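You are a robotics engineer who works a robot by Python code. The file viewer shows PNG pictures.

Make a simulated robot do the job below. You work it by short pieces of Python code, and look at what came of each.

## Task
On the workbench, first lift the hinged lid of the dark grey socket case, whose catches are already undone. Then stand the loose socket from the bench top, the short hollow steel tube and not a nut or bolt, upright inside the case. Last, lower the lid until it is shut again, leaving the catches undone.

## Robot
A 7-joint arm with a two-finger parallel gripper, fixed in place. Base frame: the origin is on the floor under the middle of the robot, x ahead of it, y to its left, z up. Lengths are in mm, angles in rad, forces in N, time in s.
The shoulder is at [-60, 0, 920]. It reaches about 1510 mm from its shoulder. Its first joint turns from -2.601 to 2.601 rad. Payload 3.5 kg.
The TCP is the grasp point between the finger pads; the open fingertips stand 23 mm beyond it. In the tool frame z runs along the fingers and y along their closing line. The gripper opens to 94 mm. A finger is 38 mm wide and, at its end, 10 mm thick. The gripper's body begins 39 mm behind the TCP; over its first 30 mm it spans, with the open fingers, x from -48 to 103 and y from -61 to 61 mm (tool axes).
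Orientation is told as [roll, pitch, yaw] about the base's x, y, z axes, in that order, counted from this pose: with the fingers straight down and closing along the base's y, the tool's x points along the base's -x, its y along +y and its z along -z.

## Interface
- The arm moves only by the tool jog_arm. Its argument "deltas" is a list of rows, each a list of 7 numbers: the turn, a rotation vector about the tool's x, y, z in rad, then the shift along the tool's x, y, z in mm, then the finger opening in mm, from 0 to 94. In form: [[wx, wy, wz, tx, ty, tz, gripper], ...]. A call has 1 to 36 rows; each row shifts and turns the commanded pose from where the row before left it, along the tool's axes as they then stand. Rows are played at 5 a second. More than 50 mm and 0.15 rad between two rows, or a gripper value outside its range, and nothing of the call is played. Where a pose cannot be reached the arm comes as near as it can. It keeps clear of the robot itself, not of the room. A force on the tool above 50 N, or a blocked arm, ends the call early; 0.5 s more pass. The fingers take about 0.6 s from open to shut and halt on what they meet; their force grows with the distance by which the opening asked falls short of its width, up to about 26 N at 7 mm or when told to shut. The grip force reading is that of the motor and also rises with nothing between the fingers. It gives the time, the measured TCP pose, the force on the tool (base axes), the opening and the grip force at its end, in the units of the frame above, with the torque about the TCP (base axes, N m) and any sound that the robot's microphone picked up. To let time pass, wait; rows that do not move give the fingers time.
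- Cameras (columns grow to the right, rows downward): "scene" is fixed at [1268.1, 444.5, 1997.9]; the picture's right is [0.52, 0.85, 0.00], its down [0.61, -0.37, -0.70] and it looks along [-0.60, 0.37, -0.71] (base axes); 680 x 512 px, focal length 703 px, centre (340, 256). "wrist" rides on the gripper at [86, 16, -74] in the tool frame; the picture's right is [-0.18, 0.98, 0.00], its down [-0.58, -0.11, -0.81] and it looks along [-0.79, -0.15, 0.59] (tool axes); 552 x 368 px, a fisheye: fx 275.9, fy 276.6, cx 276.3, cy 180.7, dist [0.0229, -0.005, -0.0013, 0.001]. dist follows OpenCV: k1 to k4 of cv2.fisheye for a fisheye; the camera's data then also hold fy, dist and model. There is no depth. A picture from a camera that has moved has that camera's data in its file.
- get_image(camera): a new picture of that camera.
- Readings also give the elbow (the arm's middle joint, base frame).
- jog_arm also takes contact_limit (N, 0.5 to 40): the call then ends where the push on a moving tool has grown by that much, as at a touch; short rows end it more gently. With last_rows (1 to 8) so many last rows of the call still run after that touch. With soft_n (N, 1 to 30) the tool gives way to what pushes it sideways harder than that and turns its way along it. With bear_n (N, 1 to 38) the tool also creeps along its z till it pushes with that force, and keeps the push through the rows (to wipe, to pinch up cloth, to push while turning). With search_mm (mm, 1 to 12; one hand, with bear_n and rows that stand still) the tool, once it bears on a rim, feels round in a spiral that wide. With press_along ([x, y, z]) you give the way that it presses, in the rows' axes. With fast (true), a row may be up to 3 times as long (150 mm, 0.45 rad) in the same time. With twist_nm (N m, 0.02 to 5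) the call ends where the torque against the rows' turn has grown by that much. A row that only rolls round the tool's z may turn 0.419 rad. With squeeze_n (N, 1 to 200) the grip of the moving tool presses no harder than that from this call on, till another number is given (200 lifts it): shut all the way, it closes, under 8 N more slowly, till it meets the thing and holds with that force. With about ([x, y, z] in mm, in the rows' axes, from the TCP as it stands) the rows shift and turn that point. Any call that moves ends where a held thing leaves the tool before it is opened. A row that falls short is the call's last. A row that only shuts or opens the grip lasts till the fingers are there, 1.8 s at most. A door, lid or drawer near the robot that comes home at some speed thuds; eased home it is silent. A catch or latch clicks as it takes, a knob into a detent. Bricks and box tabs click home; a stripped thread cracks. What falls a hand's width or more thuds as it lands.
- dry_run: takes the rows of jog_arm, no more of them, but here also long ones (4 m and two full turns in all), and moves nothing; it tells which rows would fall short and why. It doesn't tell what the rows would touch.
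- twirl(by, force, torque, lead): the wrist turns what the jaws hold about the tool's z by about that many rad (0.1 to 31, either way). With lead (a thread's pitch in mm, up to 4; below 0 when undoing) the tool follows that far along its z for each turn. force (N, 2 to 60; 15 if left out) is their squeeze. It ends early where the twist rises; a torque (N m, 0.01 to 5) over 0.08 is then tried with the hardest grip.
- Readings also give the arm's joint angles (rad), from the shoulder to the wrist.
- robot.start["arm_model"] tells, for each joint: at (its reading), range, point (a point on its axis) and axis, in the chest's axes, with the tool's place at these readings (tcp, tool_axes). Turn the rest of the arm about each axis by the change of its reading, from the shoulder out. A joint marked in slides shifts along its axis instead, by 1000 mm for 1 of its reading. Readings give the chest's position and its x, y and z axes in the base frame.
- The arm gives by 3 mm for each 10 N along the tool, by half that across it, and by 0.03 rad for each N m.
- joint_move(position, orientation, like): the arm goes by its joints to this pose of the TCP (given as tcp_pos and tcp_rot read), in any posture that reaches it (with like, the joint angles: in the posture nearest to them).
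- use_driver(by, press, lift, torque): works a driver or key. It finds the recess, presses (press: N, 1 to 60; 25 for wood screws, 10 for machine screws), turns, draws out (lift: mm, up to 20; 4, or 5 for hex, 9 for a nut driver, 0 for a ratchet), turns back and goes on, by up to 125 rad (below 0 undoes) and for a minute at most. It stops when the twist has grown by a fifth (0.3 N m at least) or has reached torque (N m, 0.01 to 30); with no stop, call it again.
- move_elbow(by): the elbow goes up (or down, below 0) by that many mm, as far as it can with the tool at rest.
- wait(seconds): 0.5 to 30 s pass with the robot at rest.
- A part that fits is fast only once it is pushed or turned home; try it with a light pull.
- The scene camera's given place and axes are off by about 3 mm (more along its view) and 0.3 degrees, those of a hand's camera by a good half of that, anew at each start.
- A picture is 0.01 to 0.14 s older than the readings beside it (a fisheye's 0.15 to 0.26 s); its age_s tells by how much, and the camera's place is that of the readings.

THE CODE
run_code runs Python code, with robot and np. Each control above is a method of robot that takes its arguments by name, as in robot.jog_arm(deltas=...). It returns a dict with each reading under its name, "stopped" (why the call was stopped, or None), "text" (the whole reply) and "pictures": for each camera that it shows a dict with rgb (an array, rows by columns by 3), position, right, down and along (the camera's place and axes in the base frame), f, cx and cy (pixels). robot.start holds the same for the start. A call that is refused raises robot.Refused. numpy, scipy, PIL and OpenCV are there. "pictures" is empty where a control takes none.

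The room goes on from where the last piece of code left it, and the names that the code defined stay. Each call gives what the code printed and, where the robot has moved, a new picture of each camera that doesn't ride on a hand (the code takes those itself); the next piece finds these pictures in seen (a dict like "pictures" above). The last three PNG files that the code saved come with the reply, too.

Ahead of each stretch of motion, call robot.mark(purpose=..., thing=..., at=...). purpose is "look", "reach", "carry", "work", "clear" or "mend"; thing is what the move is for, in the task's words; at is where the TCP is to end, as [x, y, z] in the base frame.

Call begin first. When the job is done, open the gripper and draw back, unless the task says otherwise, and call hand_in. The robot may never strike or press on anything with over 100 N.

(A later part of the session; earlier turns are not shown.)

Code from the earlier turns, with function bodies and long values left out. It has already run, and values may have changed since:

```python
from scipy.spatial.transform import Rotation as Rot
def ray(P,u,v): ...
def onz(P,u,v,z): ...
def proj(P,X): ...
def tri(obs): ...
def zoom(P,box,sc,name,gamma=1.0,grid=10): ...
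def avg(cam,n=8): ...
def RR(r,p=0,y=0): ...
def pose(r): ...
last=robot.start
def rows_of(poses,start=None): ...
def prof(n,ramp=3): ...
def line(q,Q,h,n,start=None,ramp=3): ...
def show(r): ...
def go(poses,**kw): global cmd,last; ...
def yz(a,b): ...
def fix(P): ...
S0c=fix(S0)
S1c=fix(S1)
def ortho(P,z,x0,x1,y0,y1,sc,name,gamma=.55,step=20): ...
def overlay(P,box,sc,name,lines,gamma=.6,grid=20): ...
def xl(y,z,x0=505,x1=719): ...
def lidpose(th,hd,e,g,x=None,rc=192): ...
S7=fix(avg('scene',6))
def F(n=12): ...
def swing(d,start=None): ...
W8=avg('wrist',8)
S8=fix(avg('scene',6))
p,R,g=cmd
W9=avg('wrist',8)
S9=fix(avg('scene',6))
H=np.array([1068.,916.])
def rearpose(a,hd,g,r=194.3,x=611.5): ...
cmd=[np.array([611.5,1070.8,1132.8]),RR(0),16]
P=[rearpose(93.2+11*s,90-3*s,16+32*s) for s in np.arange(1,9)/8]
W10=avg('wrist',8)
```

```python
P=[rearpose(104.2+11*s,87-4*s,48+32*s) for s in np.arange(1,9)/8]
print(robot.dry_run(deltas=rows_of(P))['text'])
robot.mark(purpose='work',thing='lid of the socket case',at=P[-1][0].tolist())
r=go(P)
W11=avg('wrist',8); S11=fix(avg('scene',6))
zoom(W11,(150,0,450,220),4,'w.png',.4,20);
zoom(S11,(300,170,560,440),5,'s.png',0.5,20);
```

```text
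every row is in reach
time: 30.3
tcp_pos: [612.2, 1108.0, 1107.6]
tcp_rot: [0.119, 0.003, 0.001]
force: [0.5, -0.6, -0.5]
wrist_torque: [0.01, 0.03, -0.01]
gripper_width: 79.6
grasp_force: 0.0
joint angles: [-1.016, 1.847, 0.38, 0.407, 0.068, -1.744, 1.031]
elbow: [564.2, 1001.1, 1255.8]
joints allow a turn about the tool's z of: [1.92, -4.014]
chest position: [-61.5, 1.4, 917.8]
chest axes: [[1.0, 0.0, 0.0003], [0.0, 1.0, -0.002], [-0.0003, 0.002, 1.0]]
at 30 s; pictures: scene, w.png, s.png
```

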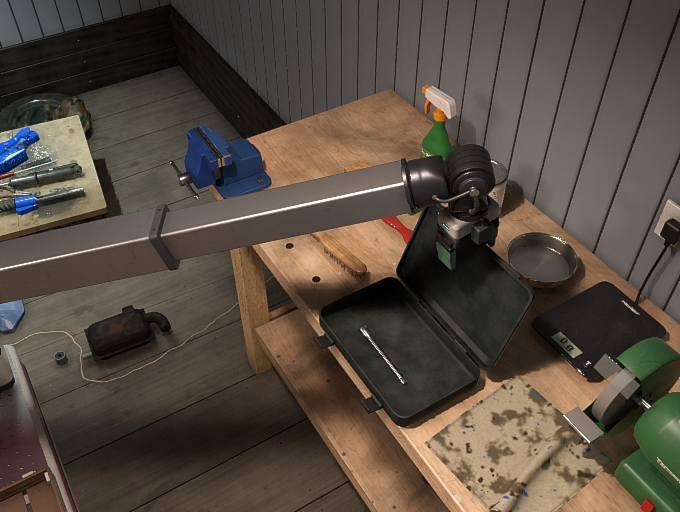

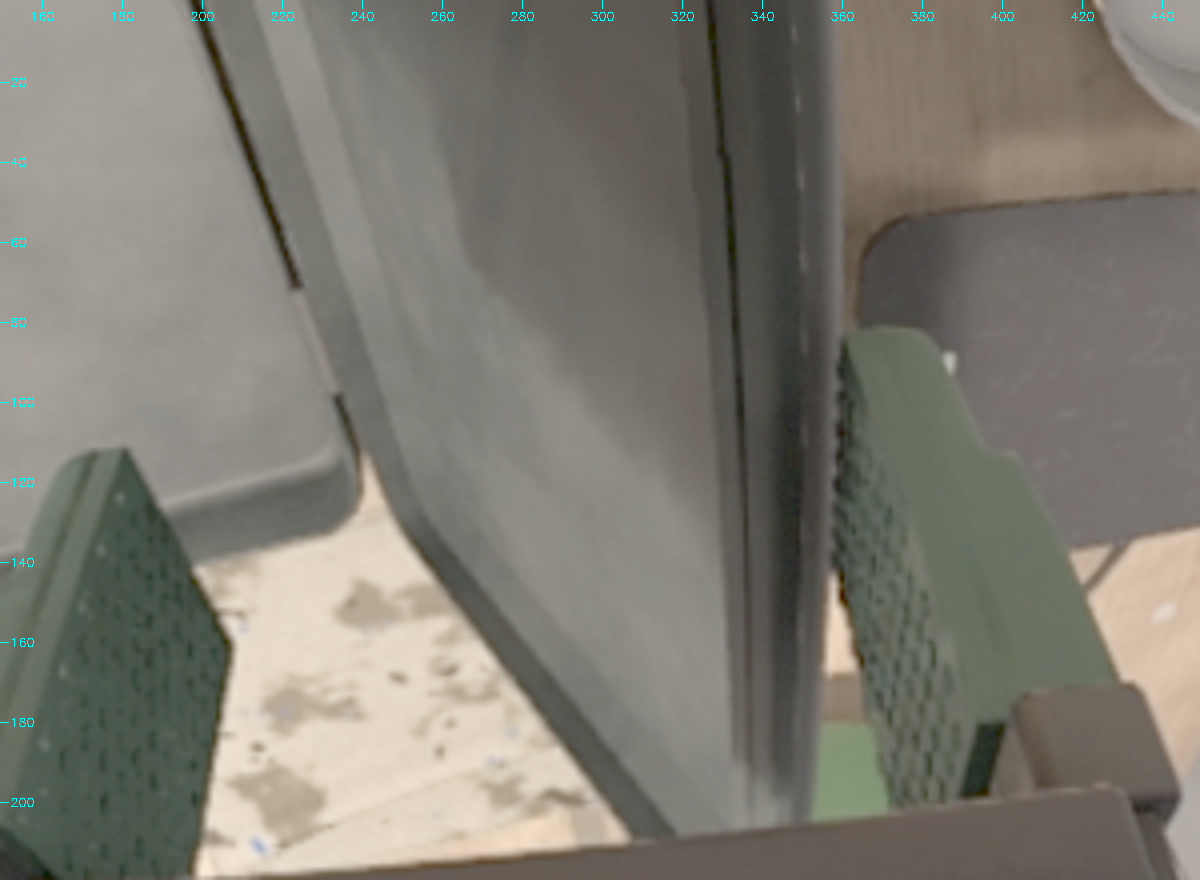

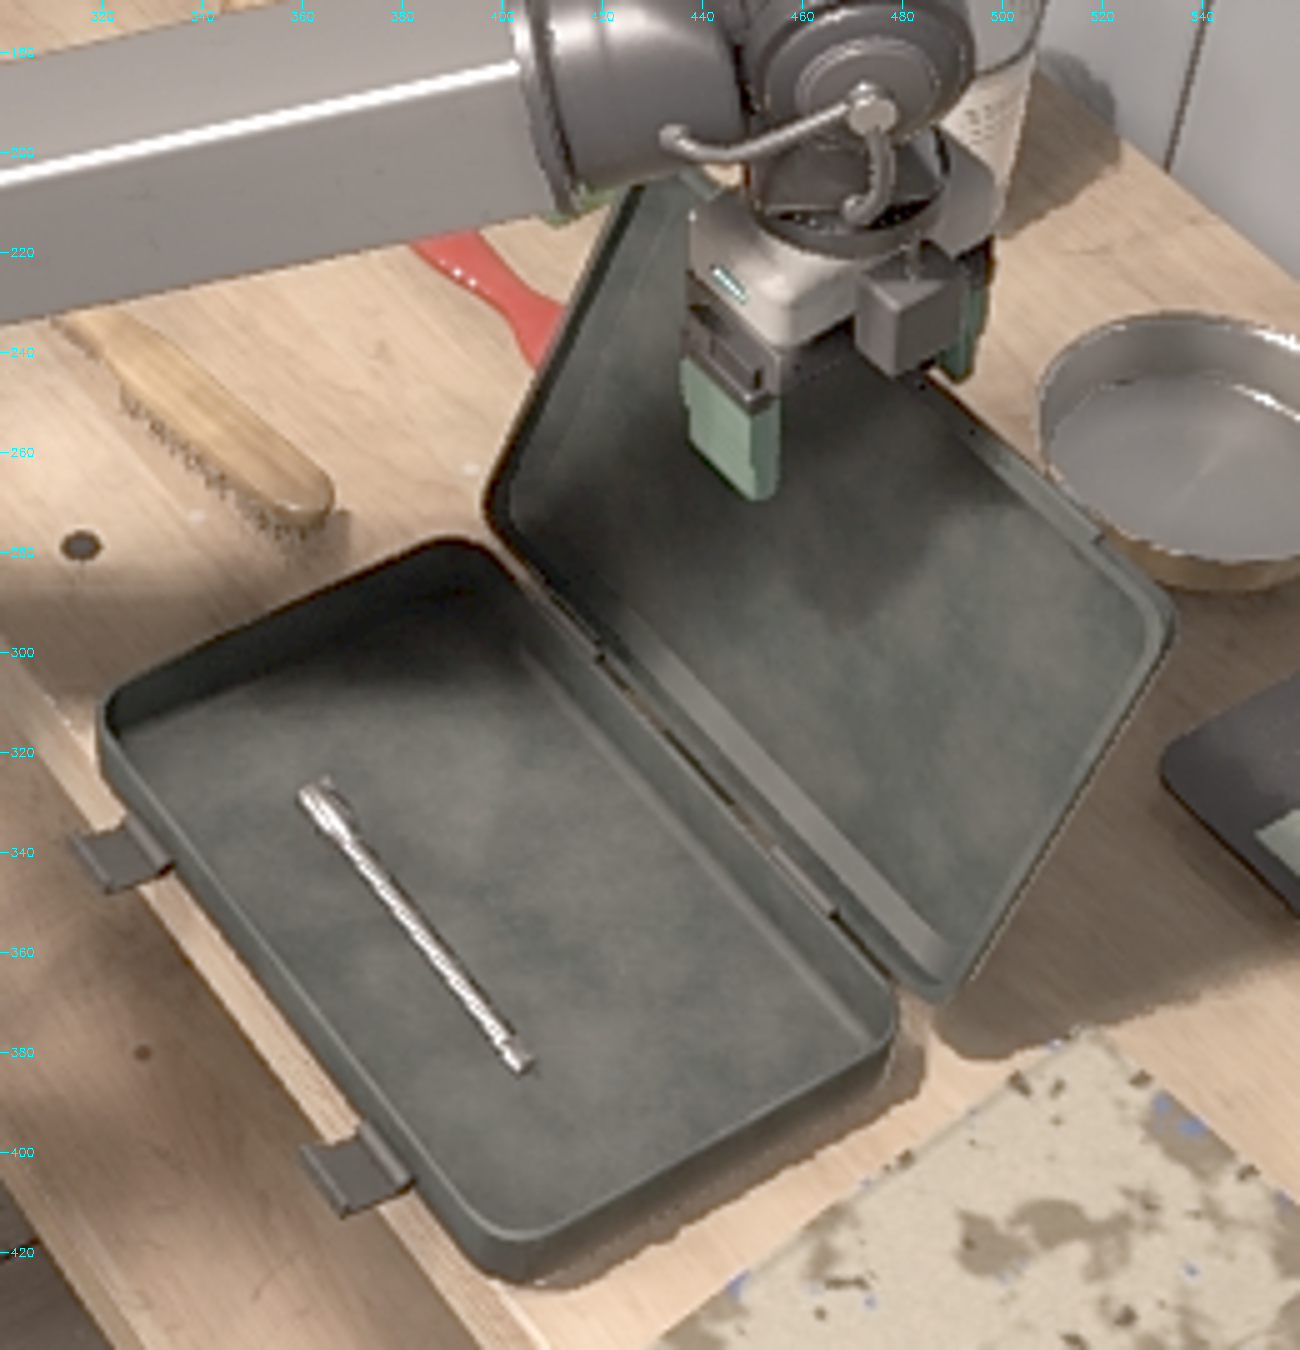

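```python
def lidpt(x,r,n,th):
    t=np.radians(th); return np.array([x,H[0]-r*np.cos(t)+n*np.sin(t),H[1]+r*np.sin(t)+n*np.cos(t)])
for th in (89,90,91): print(th,proj(S8,lidpt(719,198,4,th)))
for th in (108,110,112,114): print(th,proj(S11,lidpt(719,198,4,th)))
def LL(th): return [([lidpt(x,200,7,th) for x in np.linspace(505,719,60)],(255,0,0)),([lidpt(x,192,0,th) for x in np.linspace(480,740,60)],(255,255,0)),([lidpt(762,r,0,th) for r in np.linspace(20,180,30)],(255,255,0)),([lidpt(462,r,0,th) for r in np.linspace(20,180,30)],(255,255,0)),([lidpt(x,0,0,th) for x in np.linspace(480,740,60)],(0,0,255))]
overlay(W11,(150,0,450,220),4,'w.png',LL(110),.4)
overlay(W10,(150,0,450,220),4,'w1.png',LL(102.5),.4)
overlay(S11,(300,170,560,440),5,'s.png',LL(110),.5)
for nm,u,v,z in (('sock top',410.3,262.3,910),('sock base',409.7,270.5,884),('wirebrush head',366,271,912),('wirebrush mid',326,237,912),('wirebrush end',290,207,900),('paint near corner',419,256,884),('paint corner2',436,270,884),('paint ferrule',407,245,886),('paint end',382,211,892),('sponge',367,200,884),('sponge top',367,190,915),('green',411,215,884),('can',480,223,884),('spray',436,180,884)):
    print(nm,onz(S0c,u,v,z))
print(tri([(S7,479.5,331),(W9,337,24)]),tri([(S7,494.3,354.5),(W9,330,66.5)]))
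print('knot',tri([(S7,496,346.3),(W9,343,52.5)]))
```

```text
89 [487.009 287.888]
90 [488.596 287.109]
91 [490.173 286.355]
108 [514.994 277.666]
110 [517.6   277.166]
112 [520.128 276.776]
114 [522.575 276.496]
sock top [ 448.705 1119.467  910.   ]
sock base [ 448.728 1120.076  884.   ]
wirebrush head [ 422.142 1023.183  912.   ]
wirebrush mid [ 288.386 1003.686  912.   ]
wirebrush end [145.923 989.388 900.   ]
paint near corner [ 423.305 1163.376  884.   ]
paint corner2 [ 477.409 1169.822  884.   ]
paint ferrule [ 382.478 1159.459  886.   ]
paint end [ 263.205 1171.253  892.   ]
sponge [ 204.063 1167.751  884.   ]
sponge top [ 203.279 1167.3    915.   ]
green [ 303.334 1226.947  884.   ]
can [ 409.833 1347.899  884.   ]
spray [ 230.041 1355.127  884.   ]
(array([ 659.781, 1137.67 ,  887.291]), [array([-1.5,  0.4]), array([2.3, 1. ])]) (array([ 719.858, 1125.229,  886.56 ]), [array([-1.6,  0.5]), array([2.3, 1. ])])
knot (array([ 703.641, 1144.294,  881.298]), [array([-1.6,  0.5]), array([2.3, 1. ])])
at 30 s; pictures: w.png, w1.png, s.png
```

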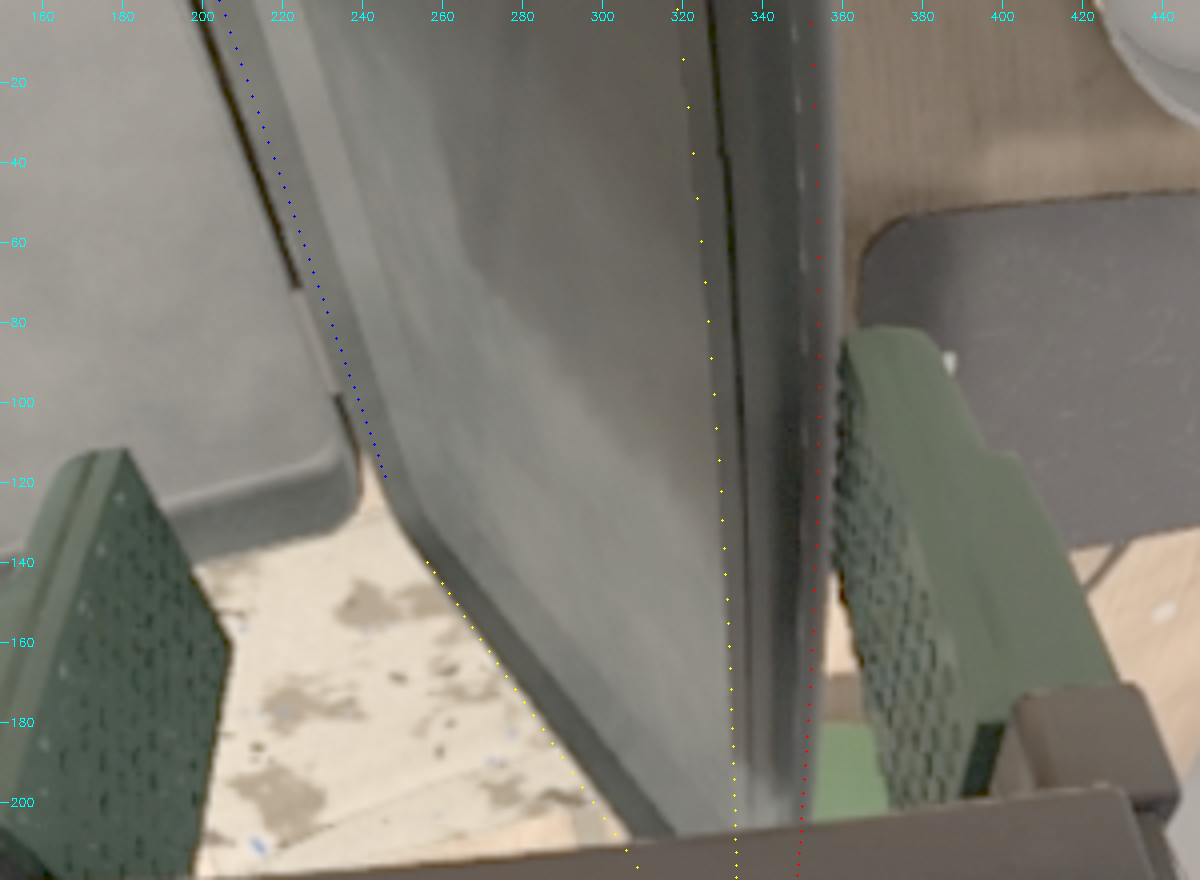

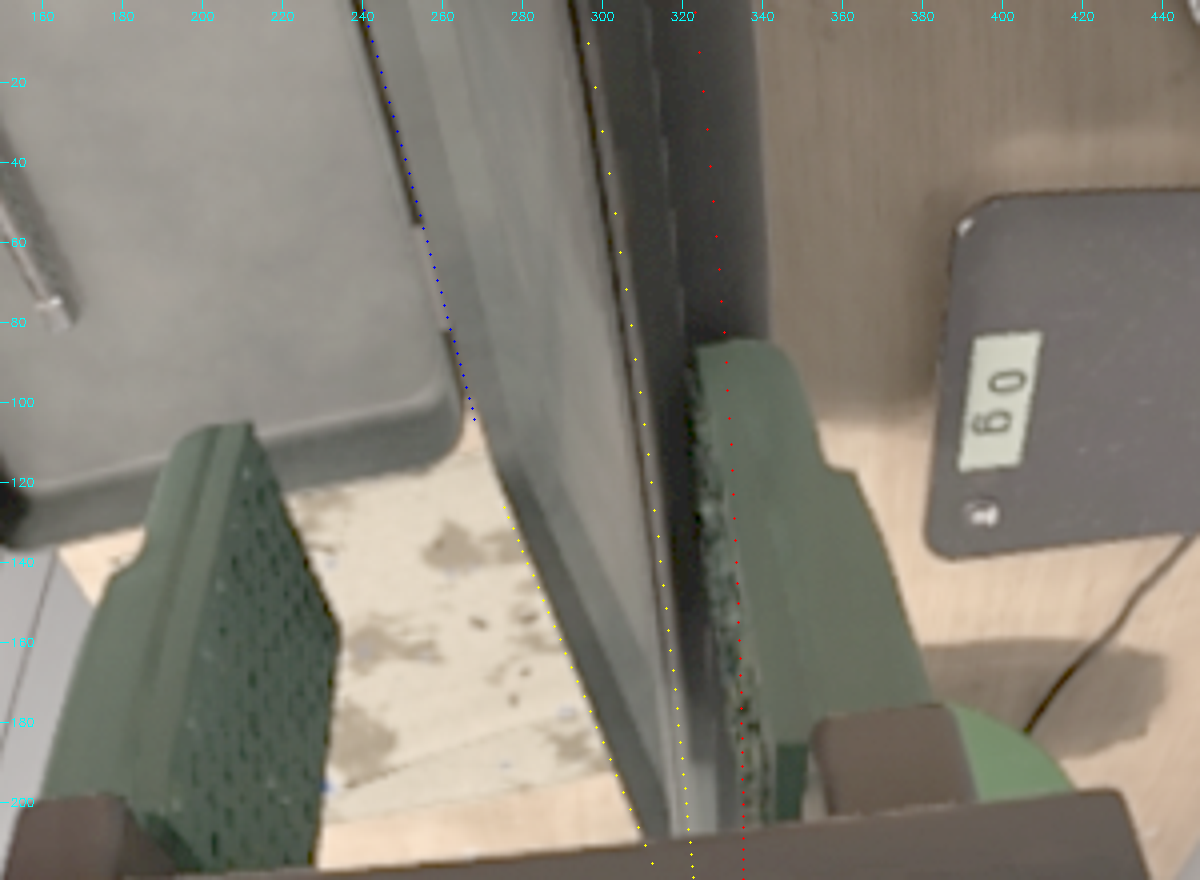

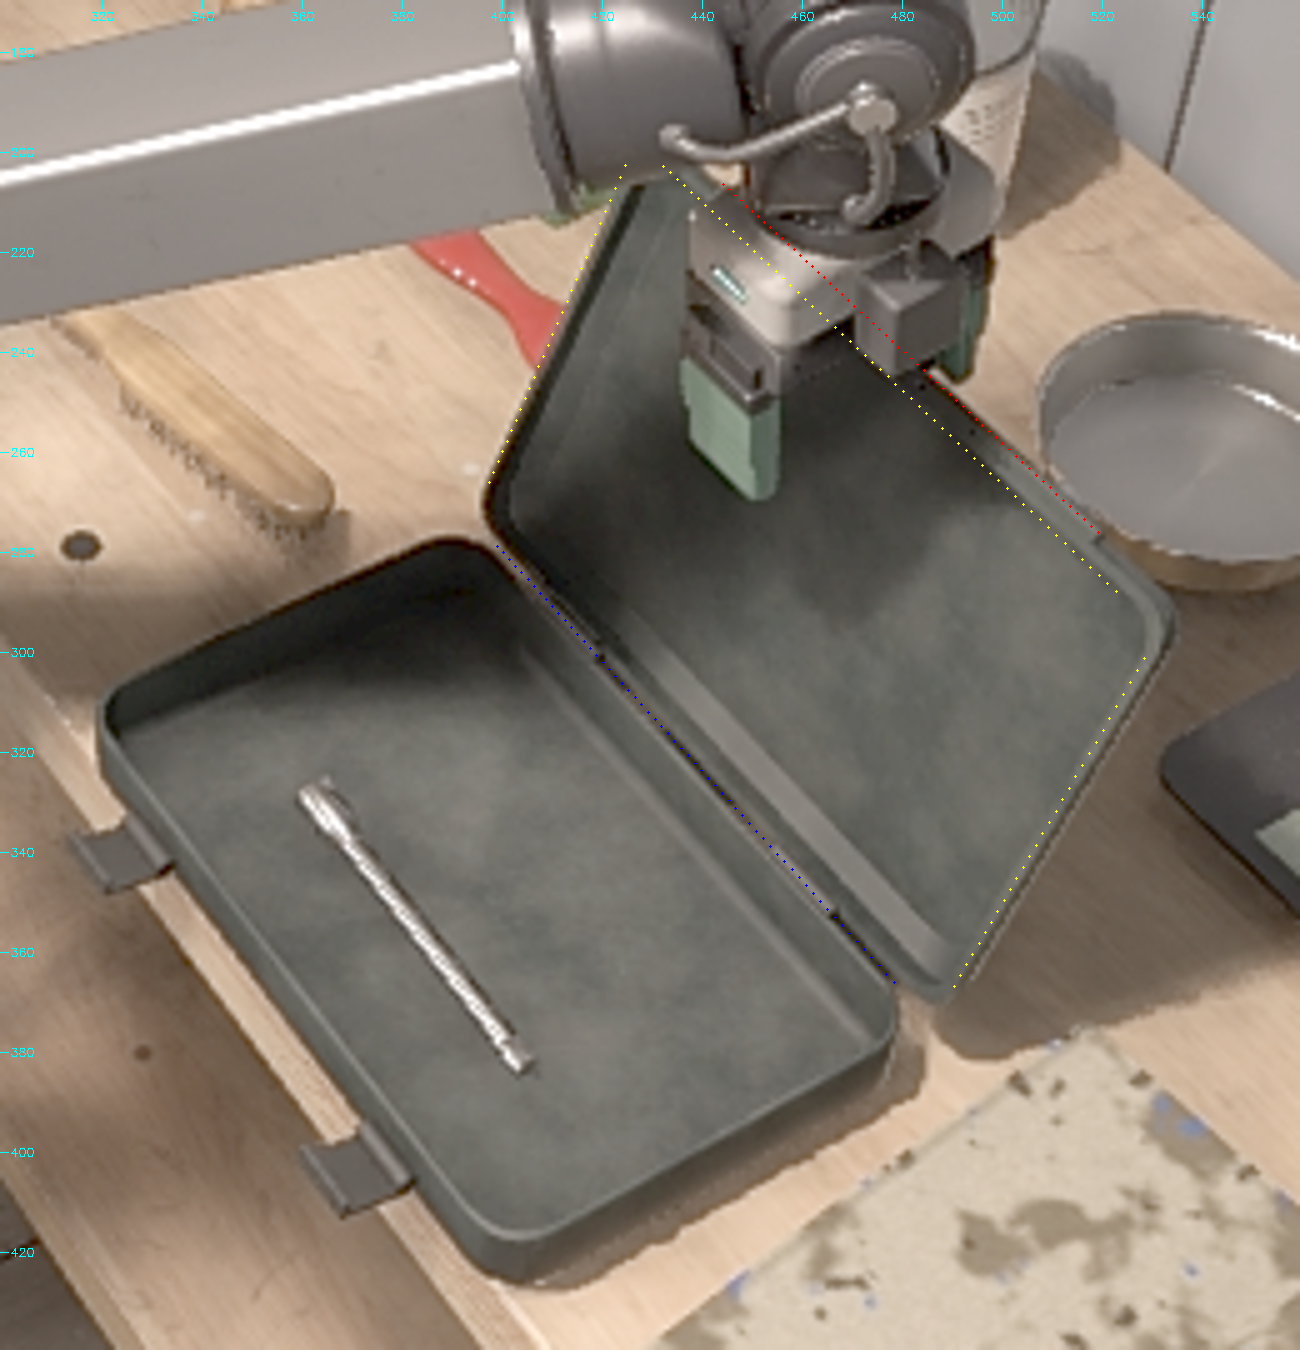

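```python
def handboxes(g):
    B=[((-19,19),(g/2,g/2+10),(2,23)),((-19,19),(-g/2-10,-g/2),(2,23)),((-19,19),(g/2,g/2+14),(-39,2)),((-19,19),(-g/2-14,-g/2),(-39,2)),
       ((-22,22),(-52,52),(-95,-39)),((-48,-22),(-17,17),(-76,-39)),((78,108),(2,34),(-96,-60)),((-40,40),(-40,40),(-130,-95)),((-48,48),(-48,48),(-215,-130))]
    return B
def edges(b,n=8):
    out=[]
    for ax in range(3):
        o=[a for a in range(3) if a!=ax]
        for i in (0,1):
            for j in (0,1):
                for t in np.linspace(*b[ax],n):
                    q=[0,0,0];q[ax]=t;q[o[0]]=b[o[0]][i];q[o[1]]=b[o[1]][j];out.append(q)
    return np.array(out,float)
def handpts(p,R,g,n=12): return [p+edges(b,n)@R.T for b in handboxes(g)]
cols=[(255,0,0),(255,0,0),(255,255,0),(255,255,0),(0,0,255),(255,0,255),(0,255,255),(255,128,0),(0,255,0)]
overlay(S1c,(190,340,340,465),8,'s.png',list(zip(handpts(np.array([630.4,764.7,941.4]),RR(1.569,.002,-.004),60),cols)))
overlay(S11,(420,140,520,280),8,'s2.png',list(zip(handpts(*pose(last),80),cols)))
def boxd(X,lo,hi):
    q=np.maximum(np.array(lo)-X,X-np.array(hi)); return np.linalg.norm(np.maximum(q,0),axis=1)+np.minimum(q.max(1),0)
def clear(p,R,g,th=110.5,inside=False):
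    X=np.vstack(handpts(p,R,g,20)); t=np.radians(th); dy=X[:,1]-H[0];dz=X[:,2]-H[1]
    Lc=np.c_[X[:,0],-dy*np.cos(t)+dz*np.sin(t),dy*np.sin(t)+dz*np.cos(t)]
    o=dict(lid=boxd(Lc,(459,2,0),(764,201,25)).min(),paint=boxd(X,(260,1157,880),(482,1220,902)).min(),wire=boxd(X,(140,985,880),(425,1035,918)).min(),bench=X[:,2].min()-884)
    o['walls']=min(boxd(X,lo,hi).min() for lo,hi in (((460,873,880),(467,1066,917)),((757,873,880),(764,1066,917)),((460,873,880),(764,880,917)),((460,1060,880),(764,1067,917))))
    return {k:round(float(v),1) for k,v in o.items()}
SK=np.array([448.7,1120,884.])
def grasp(al,yw,d,S=None,h=3.5):
    S=SK if S is None else S
    a=np.radians(al);y=np.radians(yw);R=RR(0,-a,y)
    return S+np.array([-d*np.cos(y),-d*np.sin(y),h+19*np.sin(a)+23*np.cos(a)]),R
for al in (25,30,35,40):
    for yw in (-15,0,15,30):
        p,R=grasp(al,yw,13); print(al,yw,p,clear(p,R,38),'cam',handpts(p,R,38)[6][:,2].min().round())
```

```text
25 -15 [ 436.143 1123.365  916.375] {'lid': -2.1, 'paint': 1.9, 'wire': 53.4, 'bench': 3.5, 'walls': 22.0} cam 925.0
25 0 [ 435.7   1120.     916.375] {'lid': -3.7, 'paint': 6.0, 'wire': 41.1, 'bench': 3.5, 'walls': 21.7} cam 925.0
25 15 [ 436.143 1116.635  916.375] {'lid': -7.6, 'paint': 5.6, 'wire': 32.9, 'bench': 3.5, 'walls': 21.2} cam 925.0
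25 30 [ 437.442 1113.5    916.375] {'lid': -7.4, 'paint': 5.2, 'wire': 19.9, 'bench': 3.5, 'walls': 18.5} cam 925.0
30 -15 [ 436.143 1123.365  916.919] {'lid': 1.8, 'paint': 2.2, 'wire': 52.8, 'bench': 3.5, 'walls': 21.6} cam 915.0
30 0 [ 435.7   1120.     916.919] {'lid': -1.6, 'paint': 5.4, 'wire': 39.5, 'bench': 3.5, 'walls': 22.5} cam 915.0
30 15 [ 436.143 1116.635  916.919] {'lid': -3.1, 'paint': 6.5, 'wire': 30.5, 'bench': 3.5, 'walls': 21.3} cam 915.0
30 30 [ 437.442 1113.5    916.919] {'lid': -7.3, 'paint': 6.3, 'wire': 16.9, 'bench': 3.5, 'walls': 18.6} cam 915.0
35 -15 [ 436.143 1123.365  917.238] {'lid': 1.4, 'paint': 2.4, 'wire': 52.0, 'bench': 3.5, 'walls': 21.2} cam 904.0
35 0 [ 435.7   1120.     917.238] {'lid': -2.4, 'paint': 3.9, 'wire': 37.9, 'bench': 3.5, 'walls': 23.4} cam 904.0
35 15 [ 436.143 1116.635  917.238] {'lid': -3.2, 'paint': 7.1, 'wire': 28.0, 'bench': 3.5, 'walls': 21.5} cam 904.0
35 30 [ 437.442 1113.5    917.238] {'lid': -7.3, 'paint': 7.5, 'wire': 13.3, 'bench': 3.5, 'walls': 18.6} cam 904.0
40 -15 [ 436.143 1123.365  917.332] {'lid': 0.6, 'paint': -8.1, 'wire': 51.3, 'bench': 3.5, 'walls': 21.0} cam 894.0
40 0 [ 435.7   1120.     917.332] {'lid': -3.2, 'paint': 3.0, 'wire': 36.3, 'bench': 3.5, 'walls': 24.0} cam 894.0
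40 15 [ 436.143 1116.635  917.332] {'lid': -3.4, 'paint': 7.5, 'wire': 25.5, 'bench': 3.5, 'walls': 21.7} cam 894.0
40 30 [ 437.442 1113.5    917.332] {'lid': -7.2, 'paint': 8.3, 'wire': 8.7, 'bench': 3.5, 'walls': 18.6} cam 894.0
at 30 s; pictures: s.png, s2.png
```

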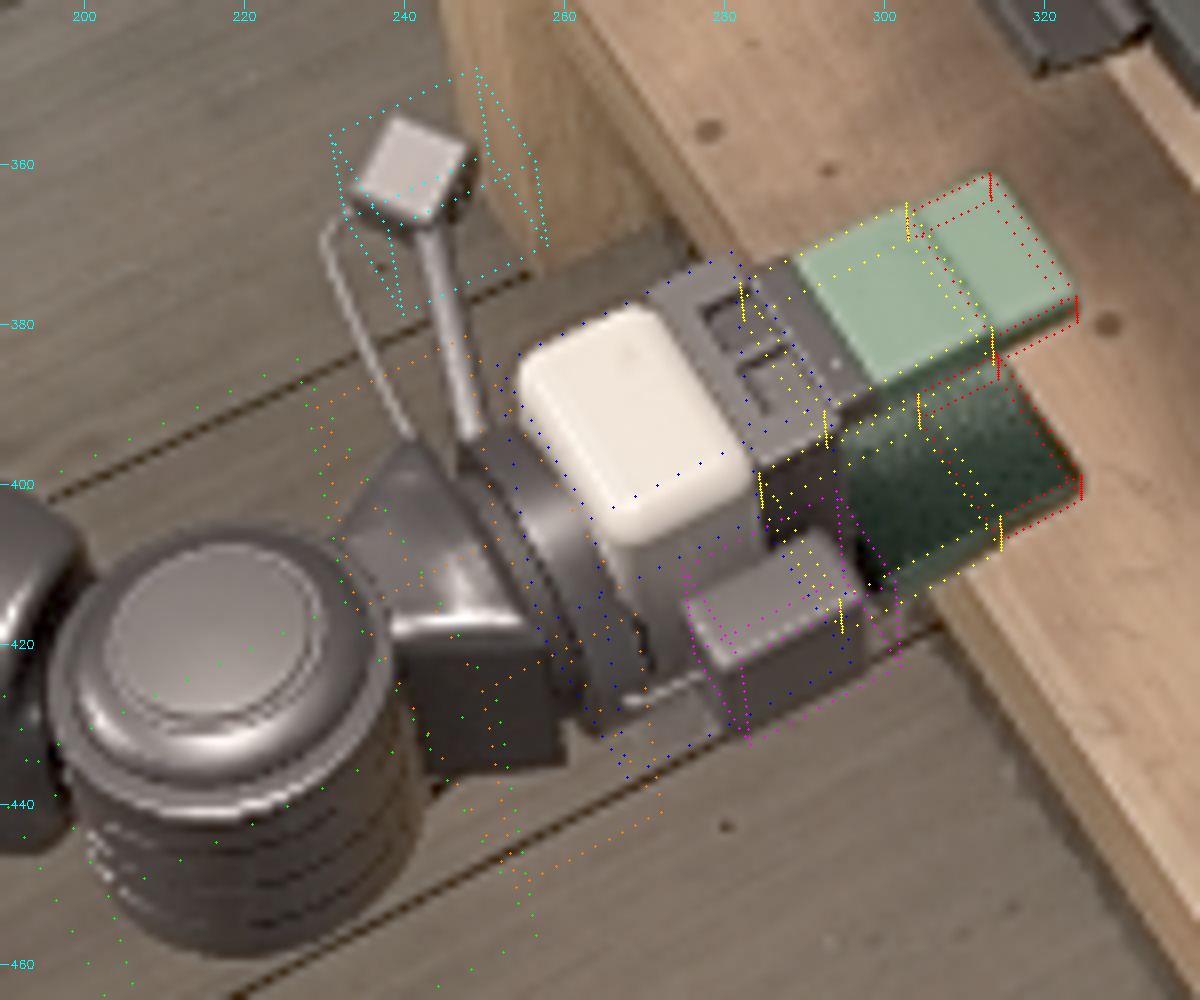

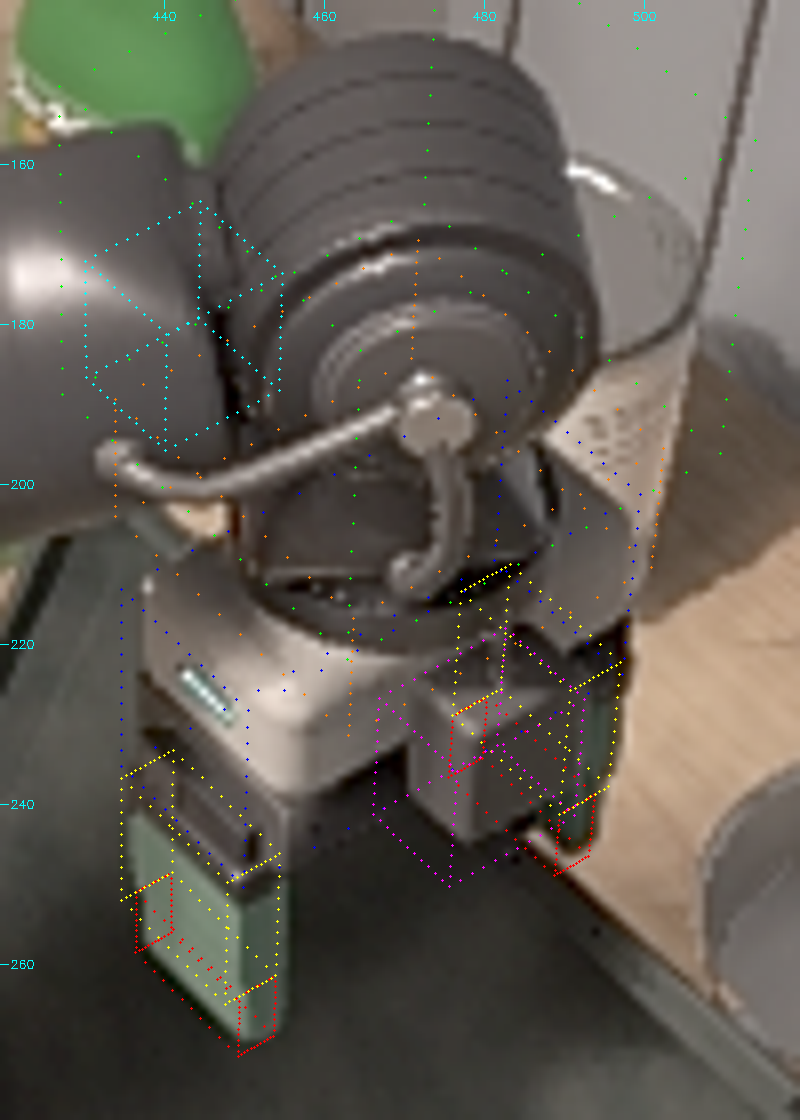

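```python
from scipy.interpolate import CubicSpline,PchipInterpolator
def handboxes(g):
    return [((-19,19),(g/2,g/2+10),(2,23)),((-19,19),(-g/2-10,-g/2),(2,23)),((-19,19),(g/2,g/2+14),(-39,2)),((-19,19),(-g/2-14,-g/2),(-39,2)),
       ((-22,22),(-52,52),(-95,-39)),((-48,-22),(-15,15),(-78,-44)),((76,107),(2,32),(-94,-62)),((-40,40),(-40,40),(-130,-95)),((-48,48),(-48,48),(-215,-130))]
def spline(wps,n,ramp=3):
    # wps: (pos, euler, g)
    A=np.array([[*w[0],*w[1],w[2]] for w in wps],float)
    s=np.r_[0,np.cumsum(np.hypot(np.linalg.norm(np.diff(A[:,:3],axis=0),axis=1),100*np.linalg.norm(np.diff(A[:,3:6],axis=0),axis=1)))];s/=s[-1]
    f=PchipInterpolator(s,A); return [(v[:3],RR(*v[3:6]),float(np.clip(v[6],0,94))) for v in f(np.clip(prof(n,ramp),0,1))]
EG=[0,-np.radians(28),np.radians(-5)]
pg,Rg=grasp(28,-5,16); print(pg,clear(pg,Rg,32))
pre=pg-60*Rg[:,2]
e0=[np.radians(7),0,0]
P=spline([(cmd[0],e0,80),([609,1106,1136],e0,80),([560,1106,1152],[.09,-.1,0],70),([450,1114,1142],[.03,-.36,-.05],45),([392,1123,1075],EG,33),(pre,EG,33)],18,3)
for q in P: print(q[0],clear(*q))
rw=np.array(rows_of(P)); print(np.linalg.norm(rw[:,3:6],axis=1).max(),np.linalg.norm(rw[:,:3],axis=1).max())
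print(robot.dry_run(deltas=rows_of(P))['text'])
```

```text
[ 432.761 1121.394  916.728] {'lid': 2.9, 'paint': 5.9, 'wire': 44.2, 'bench': 3.5, 'walls': 26.2}
[ 611.312 1107.474 1117.645] {'lid': -0.2, 'paint': 226.5, 'wire': 240.4, 'bench': 204.7, 'walls': 171.7}
[ 610.027 1106.231 1131.263] {'lid': 12.1, 'paint': 237.9, 'wire': 249.3, 'bench': 218.3, 'walls': 185.3}
[ 603.031 1106.    1141.863] {'lid': 21.4, 'paint': 244.1, 'wire': 253.0, 'bench': 229.0, 'walls': 196.0}
[ 575.476 1106.    1150.52 ] {'lid': 26.6, 'paint': 240.7, 'wire': 245.0, 'bench': 237.8, 'walls': 204.8}
[ 548.606 1106.148 1151.879] {'lid': 25.5, 'paint': 233.5, 'wire': 233.7, 'bench': 239.2, 'walls': 206.2}
[ 522.269 1107.355 1150.792] {'lid': 22.6, 'paint': 226.9, 'wire': 222.7, 'bench': 238.0, 'walls': 205.0}
[ 495.689 1109.395 1148.669] {'lid': 18.9, 'paint': 221.8, 'wire': 213.3, 'bench': 235.7, 'walls': 202.8}
[ 470.62  1111.807 1145.618] {'lid': 14.6, 'paint': 217.5, 'wire': 206.0, 'bench': 232.6, 'walls': 199.9}
[ 448.799 1114.132 1141.72 ] {'lid': 16.0, 'paint': 212.6, 'wire': 200.8, 'bench': 228.6, 'walls': 197.5}
[ 426.918 1117.016 1129.878] {'lid': 13.2, 'paint': 199.9, 'wire': 190.2, 'bench': 216.7, 'walls': 189.8}
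[ 406.212 1120.281 1108.741] {'lid': 23.6, 'paint': 178.1, 'wire': 171.7, 'bench': 195.5, 'walls': 176.2}
[ 393.405 1122.615 1084.482] {'lid': 35.9, 'paint': 153.5, 'wire': 150.4, 'bench': 171.3, 'walls': 160.0}
[ 392.038 1123.217 1061.759] {'lid': 37.2, 'paint': 130.7, 'wire': 130.4, 'bench': 148.5, 'walls': 140.9}
[ 392.744 1123.519 1037.68 ] {'lid': 37.3, 'paint': 106.7, 'wire': 110.0, 'bench': 124.5, 'walls': 119.7}
[ 395.221 1123.727 1011.772] {'lid': 36.5, 'paint': 80.8, 'wire': 90.1, 'bench': 98.5, 'walls': 96.4}
[ 398.913 1123.818  991.202] {'lid': 34.1, 'paint': 60.3, 'wire': 76.8, 'bench': 78.0, 'walls': 77.6}
[ 402.509 1123.846  976.971] {'lid': 30.5, 'paint': 46.2, 'wire': 69.6, 'bench': 63.7, 'walls': 64.7}
[ 404.7   1123.85   969.705] {'lid': 28.3, 'paint': 39.0, 'wire': 66.9, 'bench': 56.5, 'walls': 58.3}
29.768808428711313 0.06773531422953456
every row is in reach
at 30 s; pictures: scene
```

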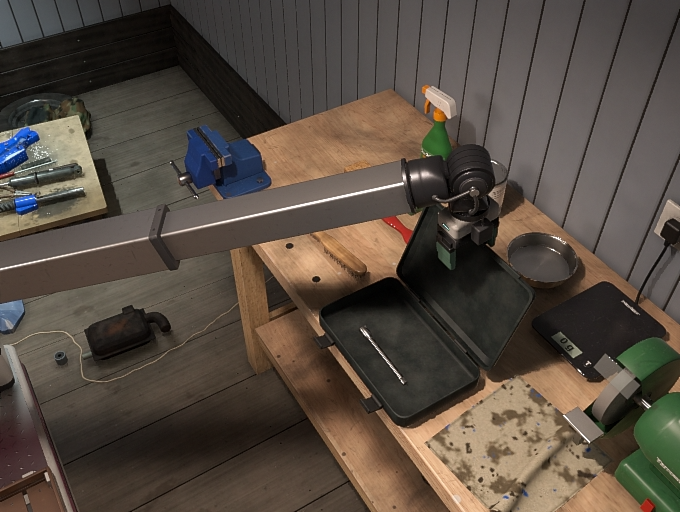

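```python
robot.mark(purpose='reach',thing='loose socket',at=P[-1][0].tolist())
r=go(P)
W12=avg('wrist',8); S12=fix(avg('scene',6))
def circ(c,rad,z): return [[c[0]+rad*np.cos(a),c[1]+rad*np.sin(a),z] for a in np.linspace(0,6.28,24)]
SL=[(circ(SK,9.7,884),(255,0,0)),(circ(SK,8.7,910),(255,255,0))]
overlay(W12,(0,0,552,260),3,'w.png',SL+LL(110.5)[3:],.7)
zoom(S12,(280,150,560,440),4,'s.png',0.6,20);
```

```text
time: 34.2
tcp_pos: [407.2, 1124.1, 967.4]
tcp_rot: [-0.006, -0.486, -0.088]
force: [-0.3, 0.4, -0.2]
wrist_torque: [-0.02, 0.02, -0.05]
gripper_width: 32.4
grasp_force: 0.1
joint angles: [-1.241, 1.74, 0.325, 0.347, -0.473, -1.611, 1.279]
elbow: [293.9, 1034.4, 1106.7]
joints allow a turn about the tool's z of: [1.571, -4.189]
chest position: [-61.6, 1.5, 917.8]
chest axes: [[1.0, 0.0, 0.0005], [0.0, 1.0, -0.0021], [-0.0005, 0.0021, 1.0]]
at 34 s; pictures: scene, w.png, s.png
```

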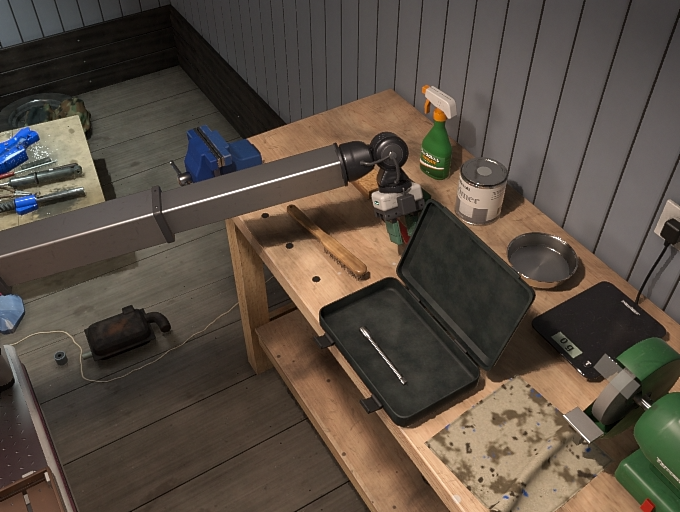

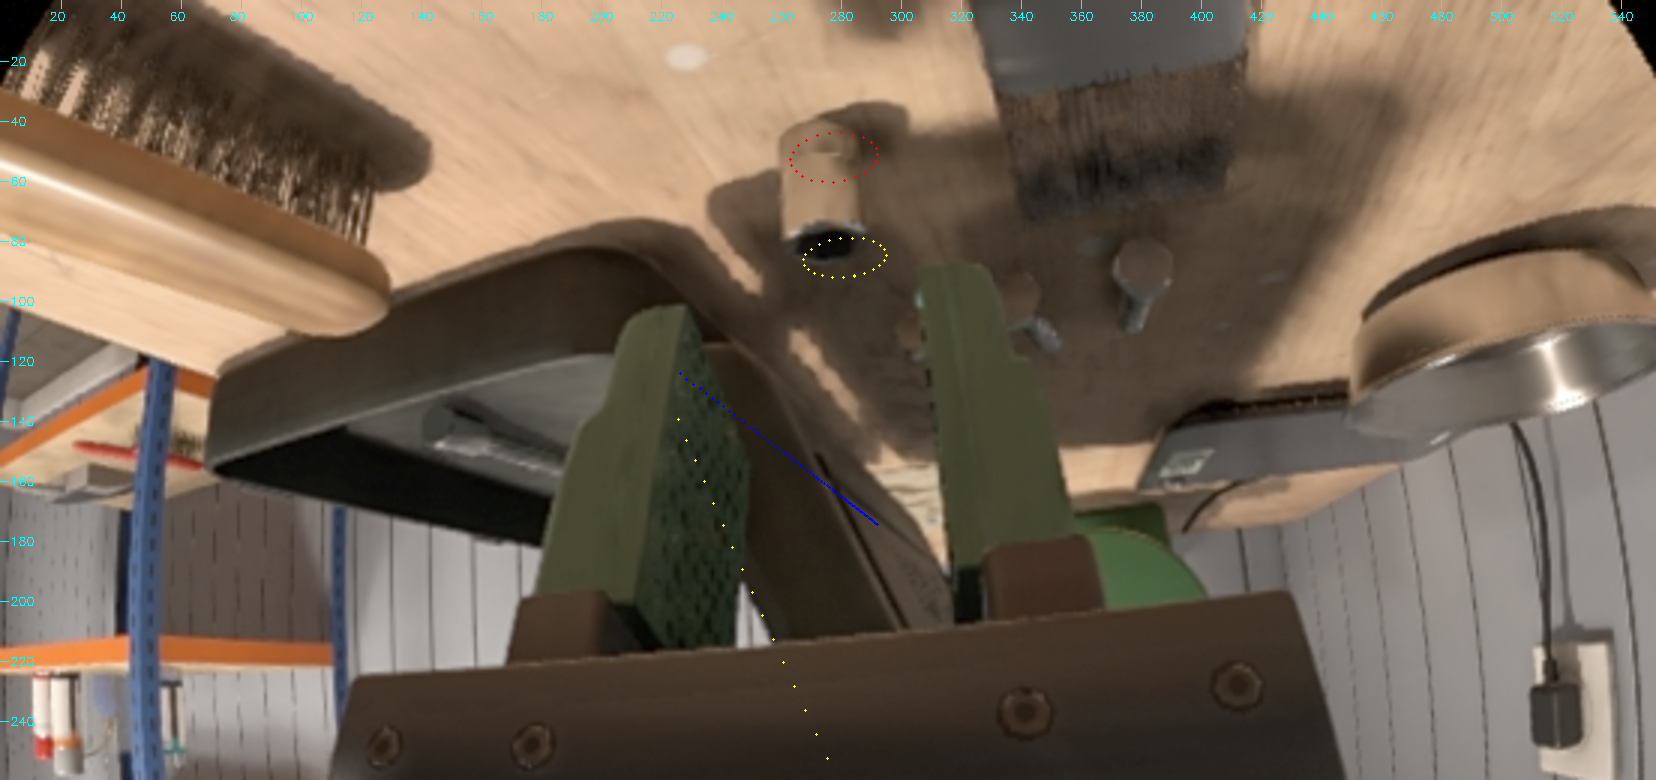

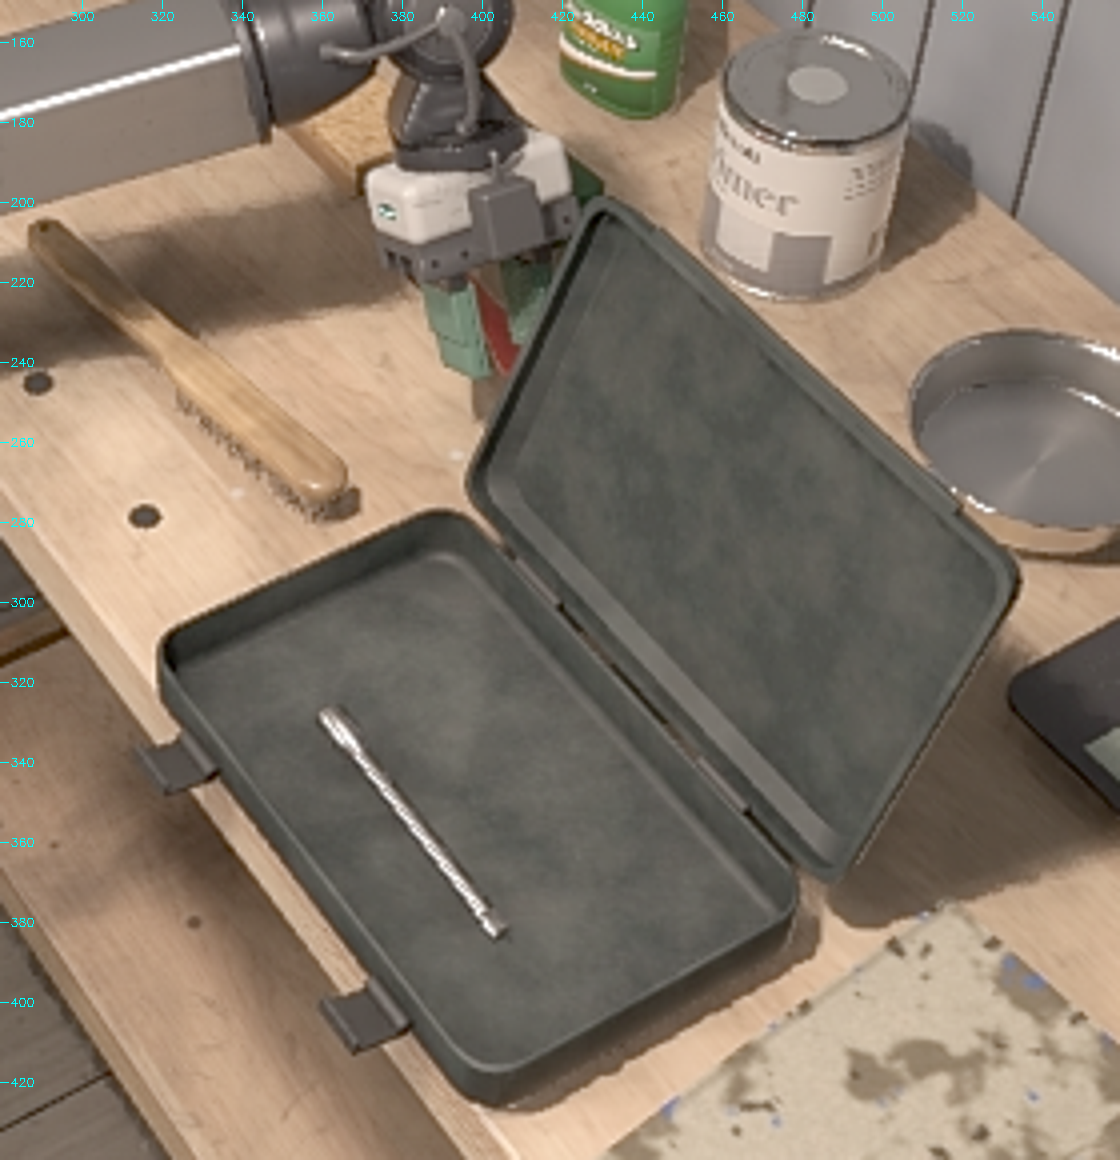

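```python
zoom(W12,(210,5,330,115),10,'w.png',.7,10);
print('spot',tri([(S0c,393.5,263.3),(W12,228,18.7)]))
print('top',tri([(S0c,410.3,262.3),(W12,275.3,80.5)]))
p,R=pose(last)
for loc in ([19,16.2,23],[19,-16.2,23],[-19,-16.2,23],[-19,-26.2,23]): print(loc,proj(W12,p+R@loc),proj(S12,p+R@loc))
print(R.T@(W12['position']-p))
overlay(S12,(350,160,450,260),10,'s.png',list(zip(handpts(p,R,32.4),cols))[:6]);
```

```text
spot (array([ 409.33 , 1102.705,  880.876]), [array([-0.7,  0.1]), array([2.7, 0.4])])
top (array([ 446.624, 1118.888,  907.597]), [array([-0.9,  0.3]), array([3. , 0.8])])
[19, 16.2, 23] [308.24   86.862] [406.816 236.669]
[19, -16.2, 23] [235.701  98.107] [393.789 241.219]
[-19, -16.2, 23] [255.761 153.629] [402.065 245.149]
[-19, -26.2, 23] [238.149 156.   ] [397.934 246.607]
[ 88.462  14.971 -76.905]
at 34 s; pictures: w.png, s.png
```

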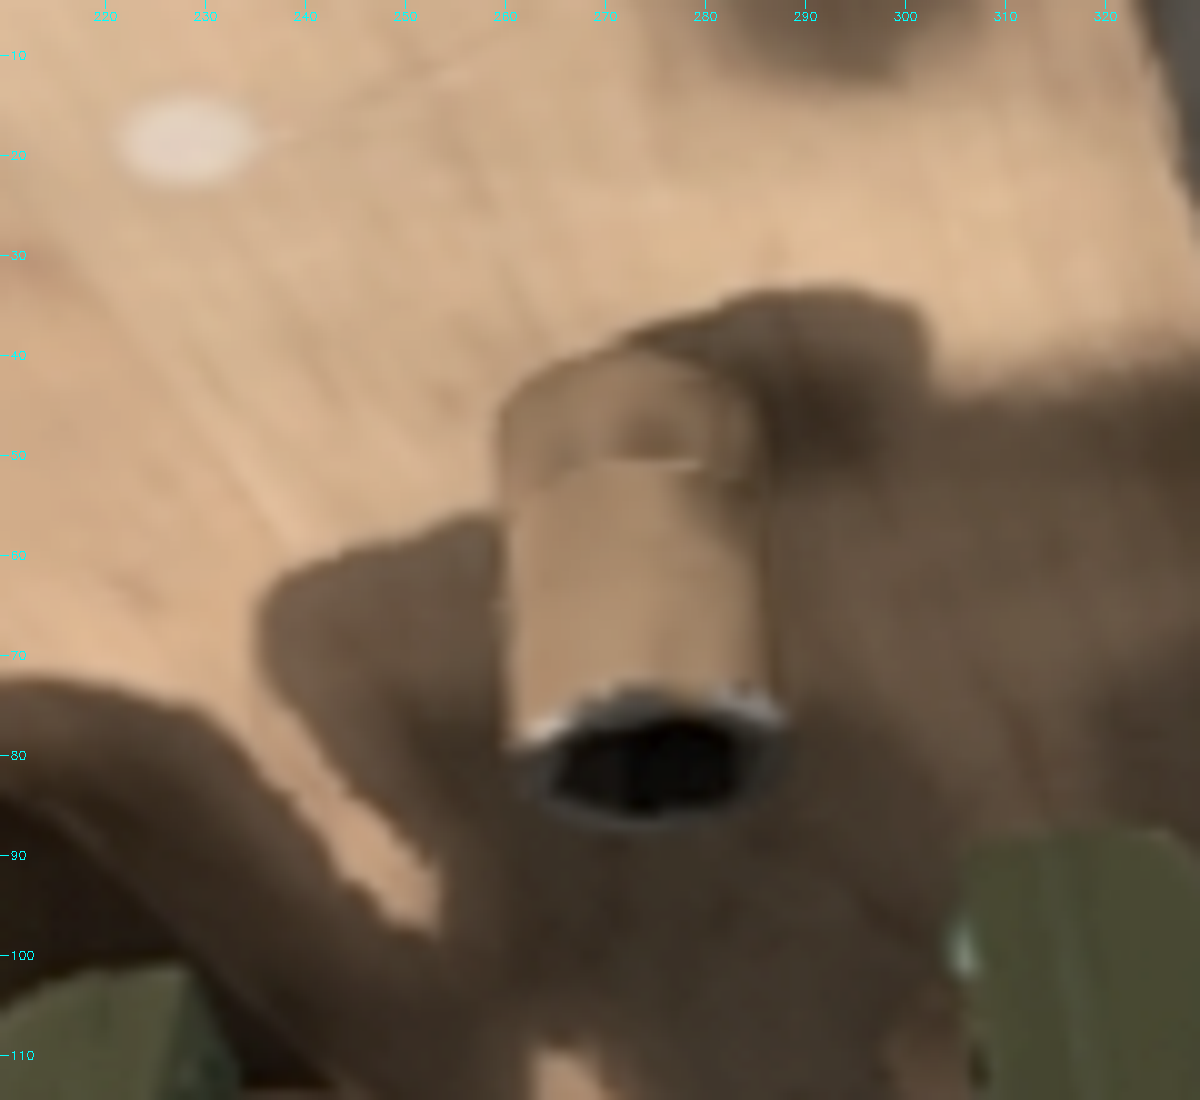

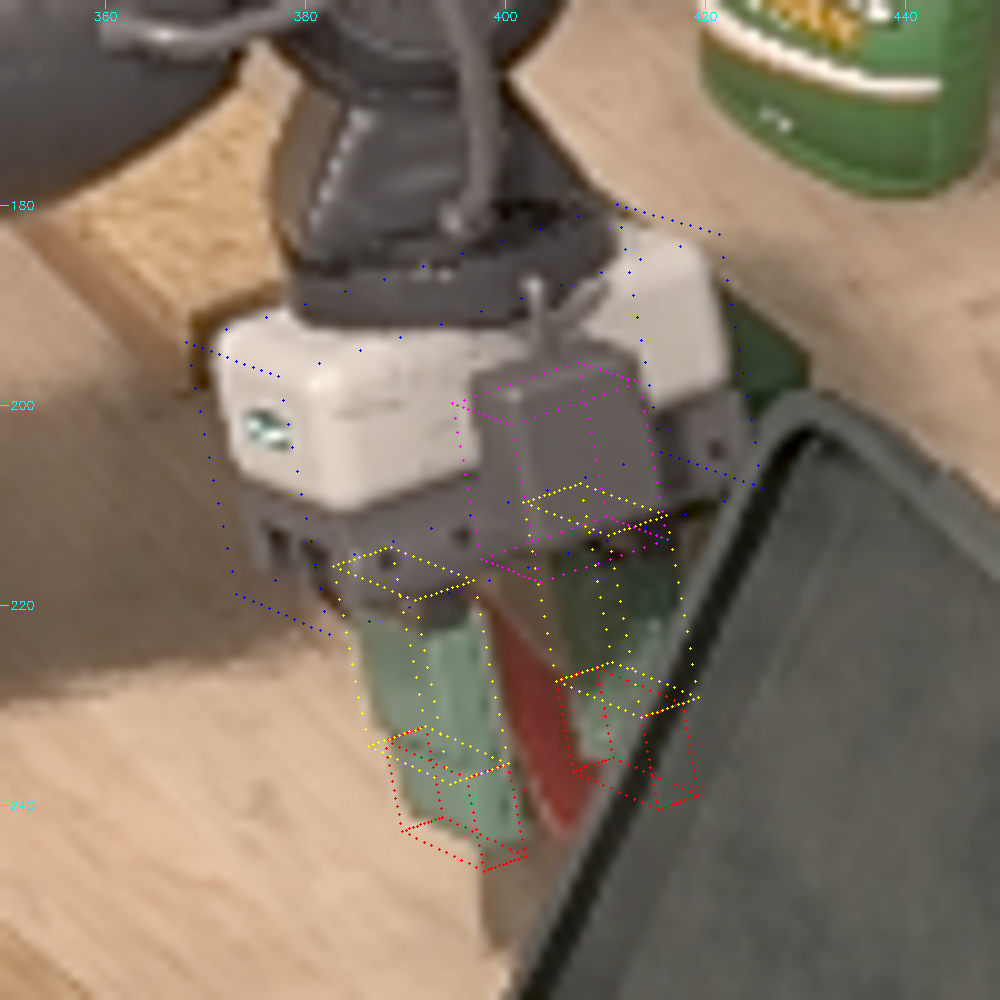

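```python
SK=np.array([447.5,1118.8,881.5])
pg,Rg=grasp(28,-5,15,h=3); cmd=[*pose(last),33]
robot.mark(purpose='reach',thing='loose socket',at=pg.tolist())
r=go(line(pg,Rg,33,10,ramp=1),contact_limit=4)
W13=avg('wrist',8)
SL=[(circ(SK,8.7,881.5),(255,0,0)),(circ(SK,8.5,907.5),(255,255,0))]
overlay(W13,(150,20,400,220),5,'w.png',SL,.6)
```

```text
time: 37.0
tcp_pos: [430.3, 1119.2, 915.8]
tcp_rot: [0.005, -0.493, -0.09]
force: [-0.4, -0.2, 0.2]
wrist_torque: [0.03, 0.0, -0.04]
gripper_width: 32.4
grasp_force: 0.0
joint angles: [-1.22, 1.695, 0.323, 0.344, -0.473, -1.555, 1.285]
elbow: [317.6, 1032.1, 1058.5]
joints allow a turn about the tool's z of: [1.571, -4.189]
chest position: [-61.6, 1.5, 917.8]
chest axes: [[1.0, 0.0, 0.0004], [0.0, 1.0, -0.0021], [-0.0004, 0.0021, 1.0]]
at 37 s; pictures: scene, w.png
```

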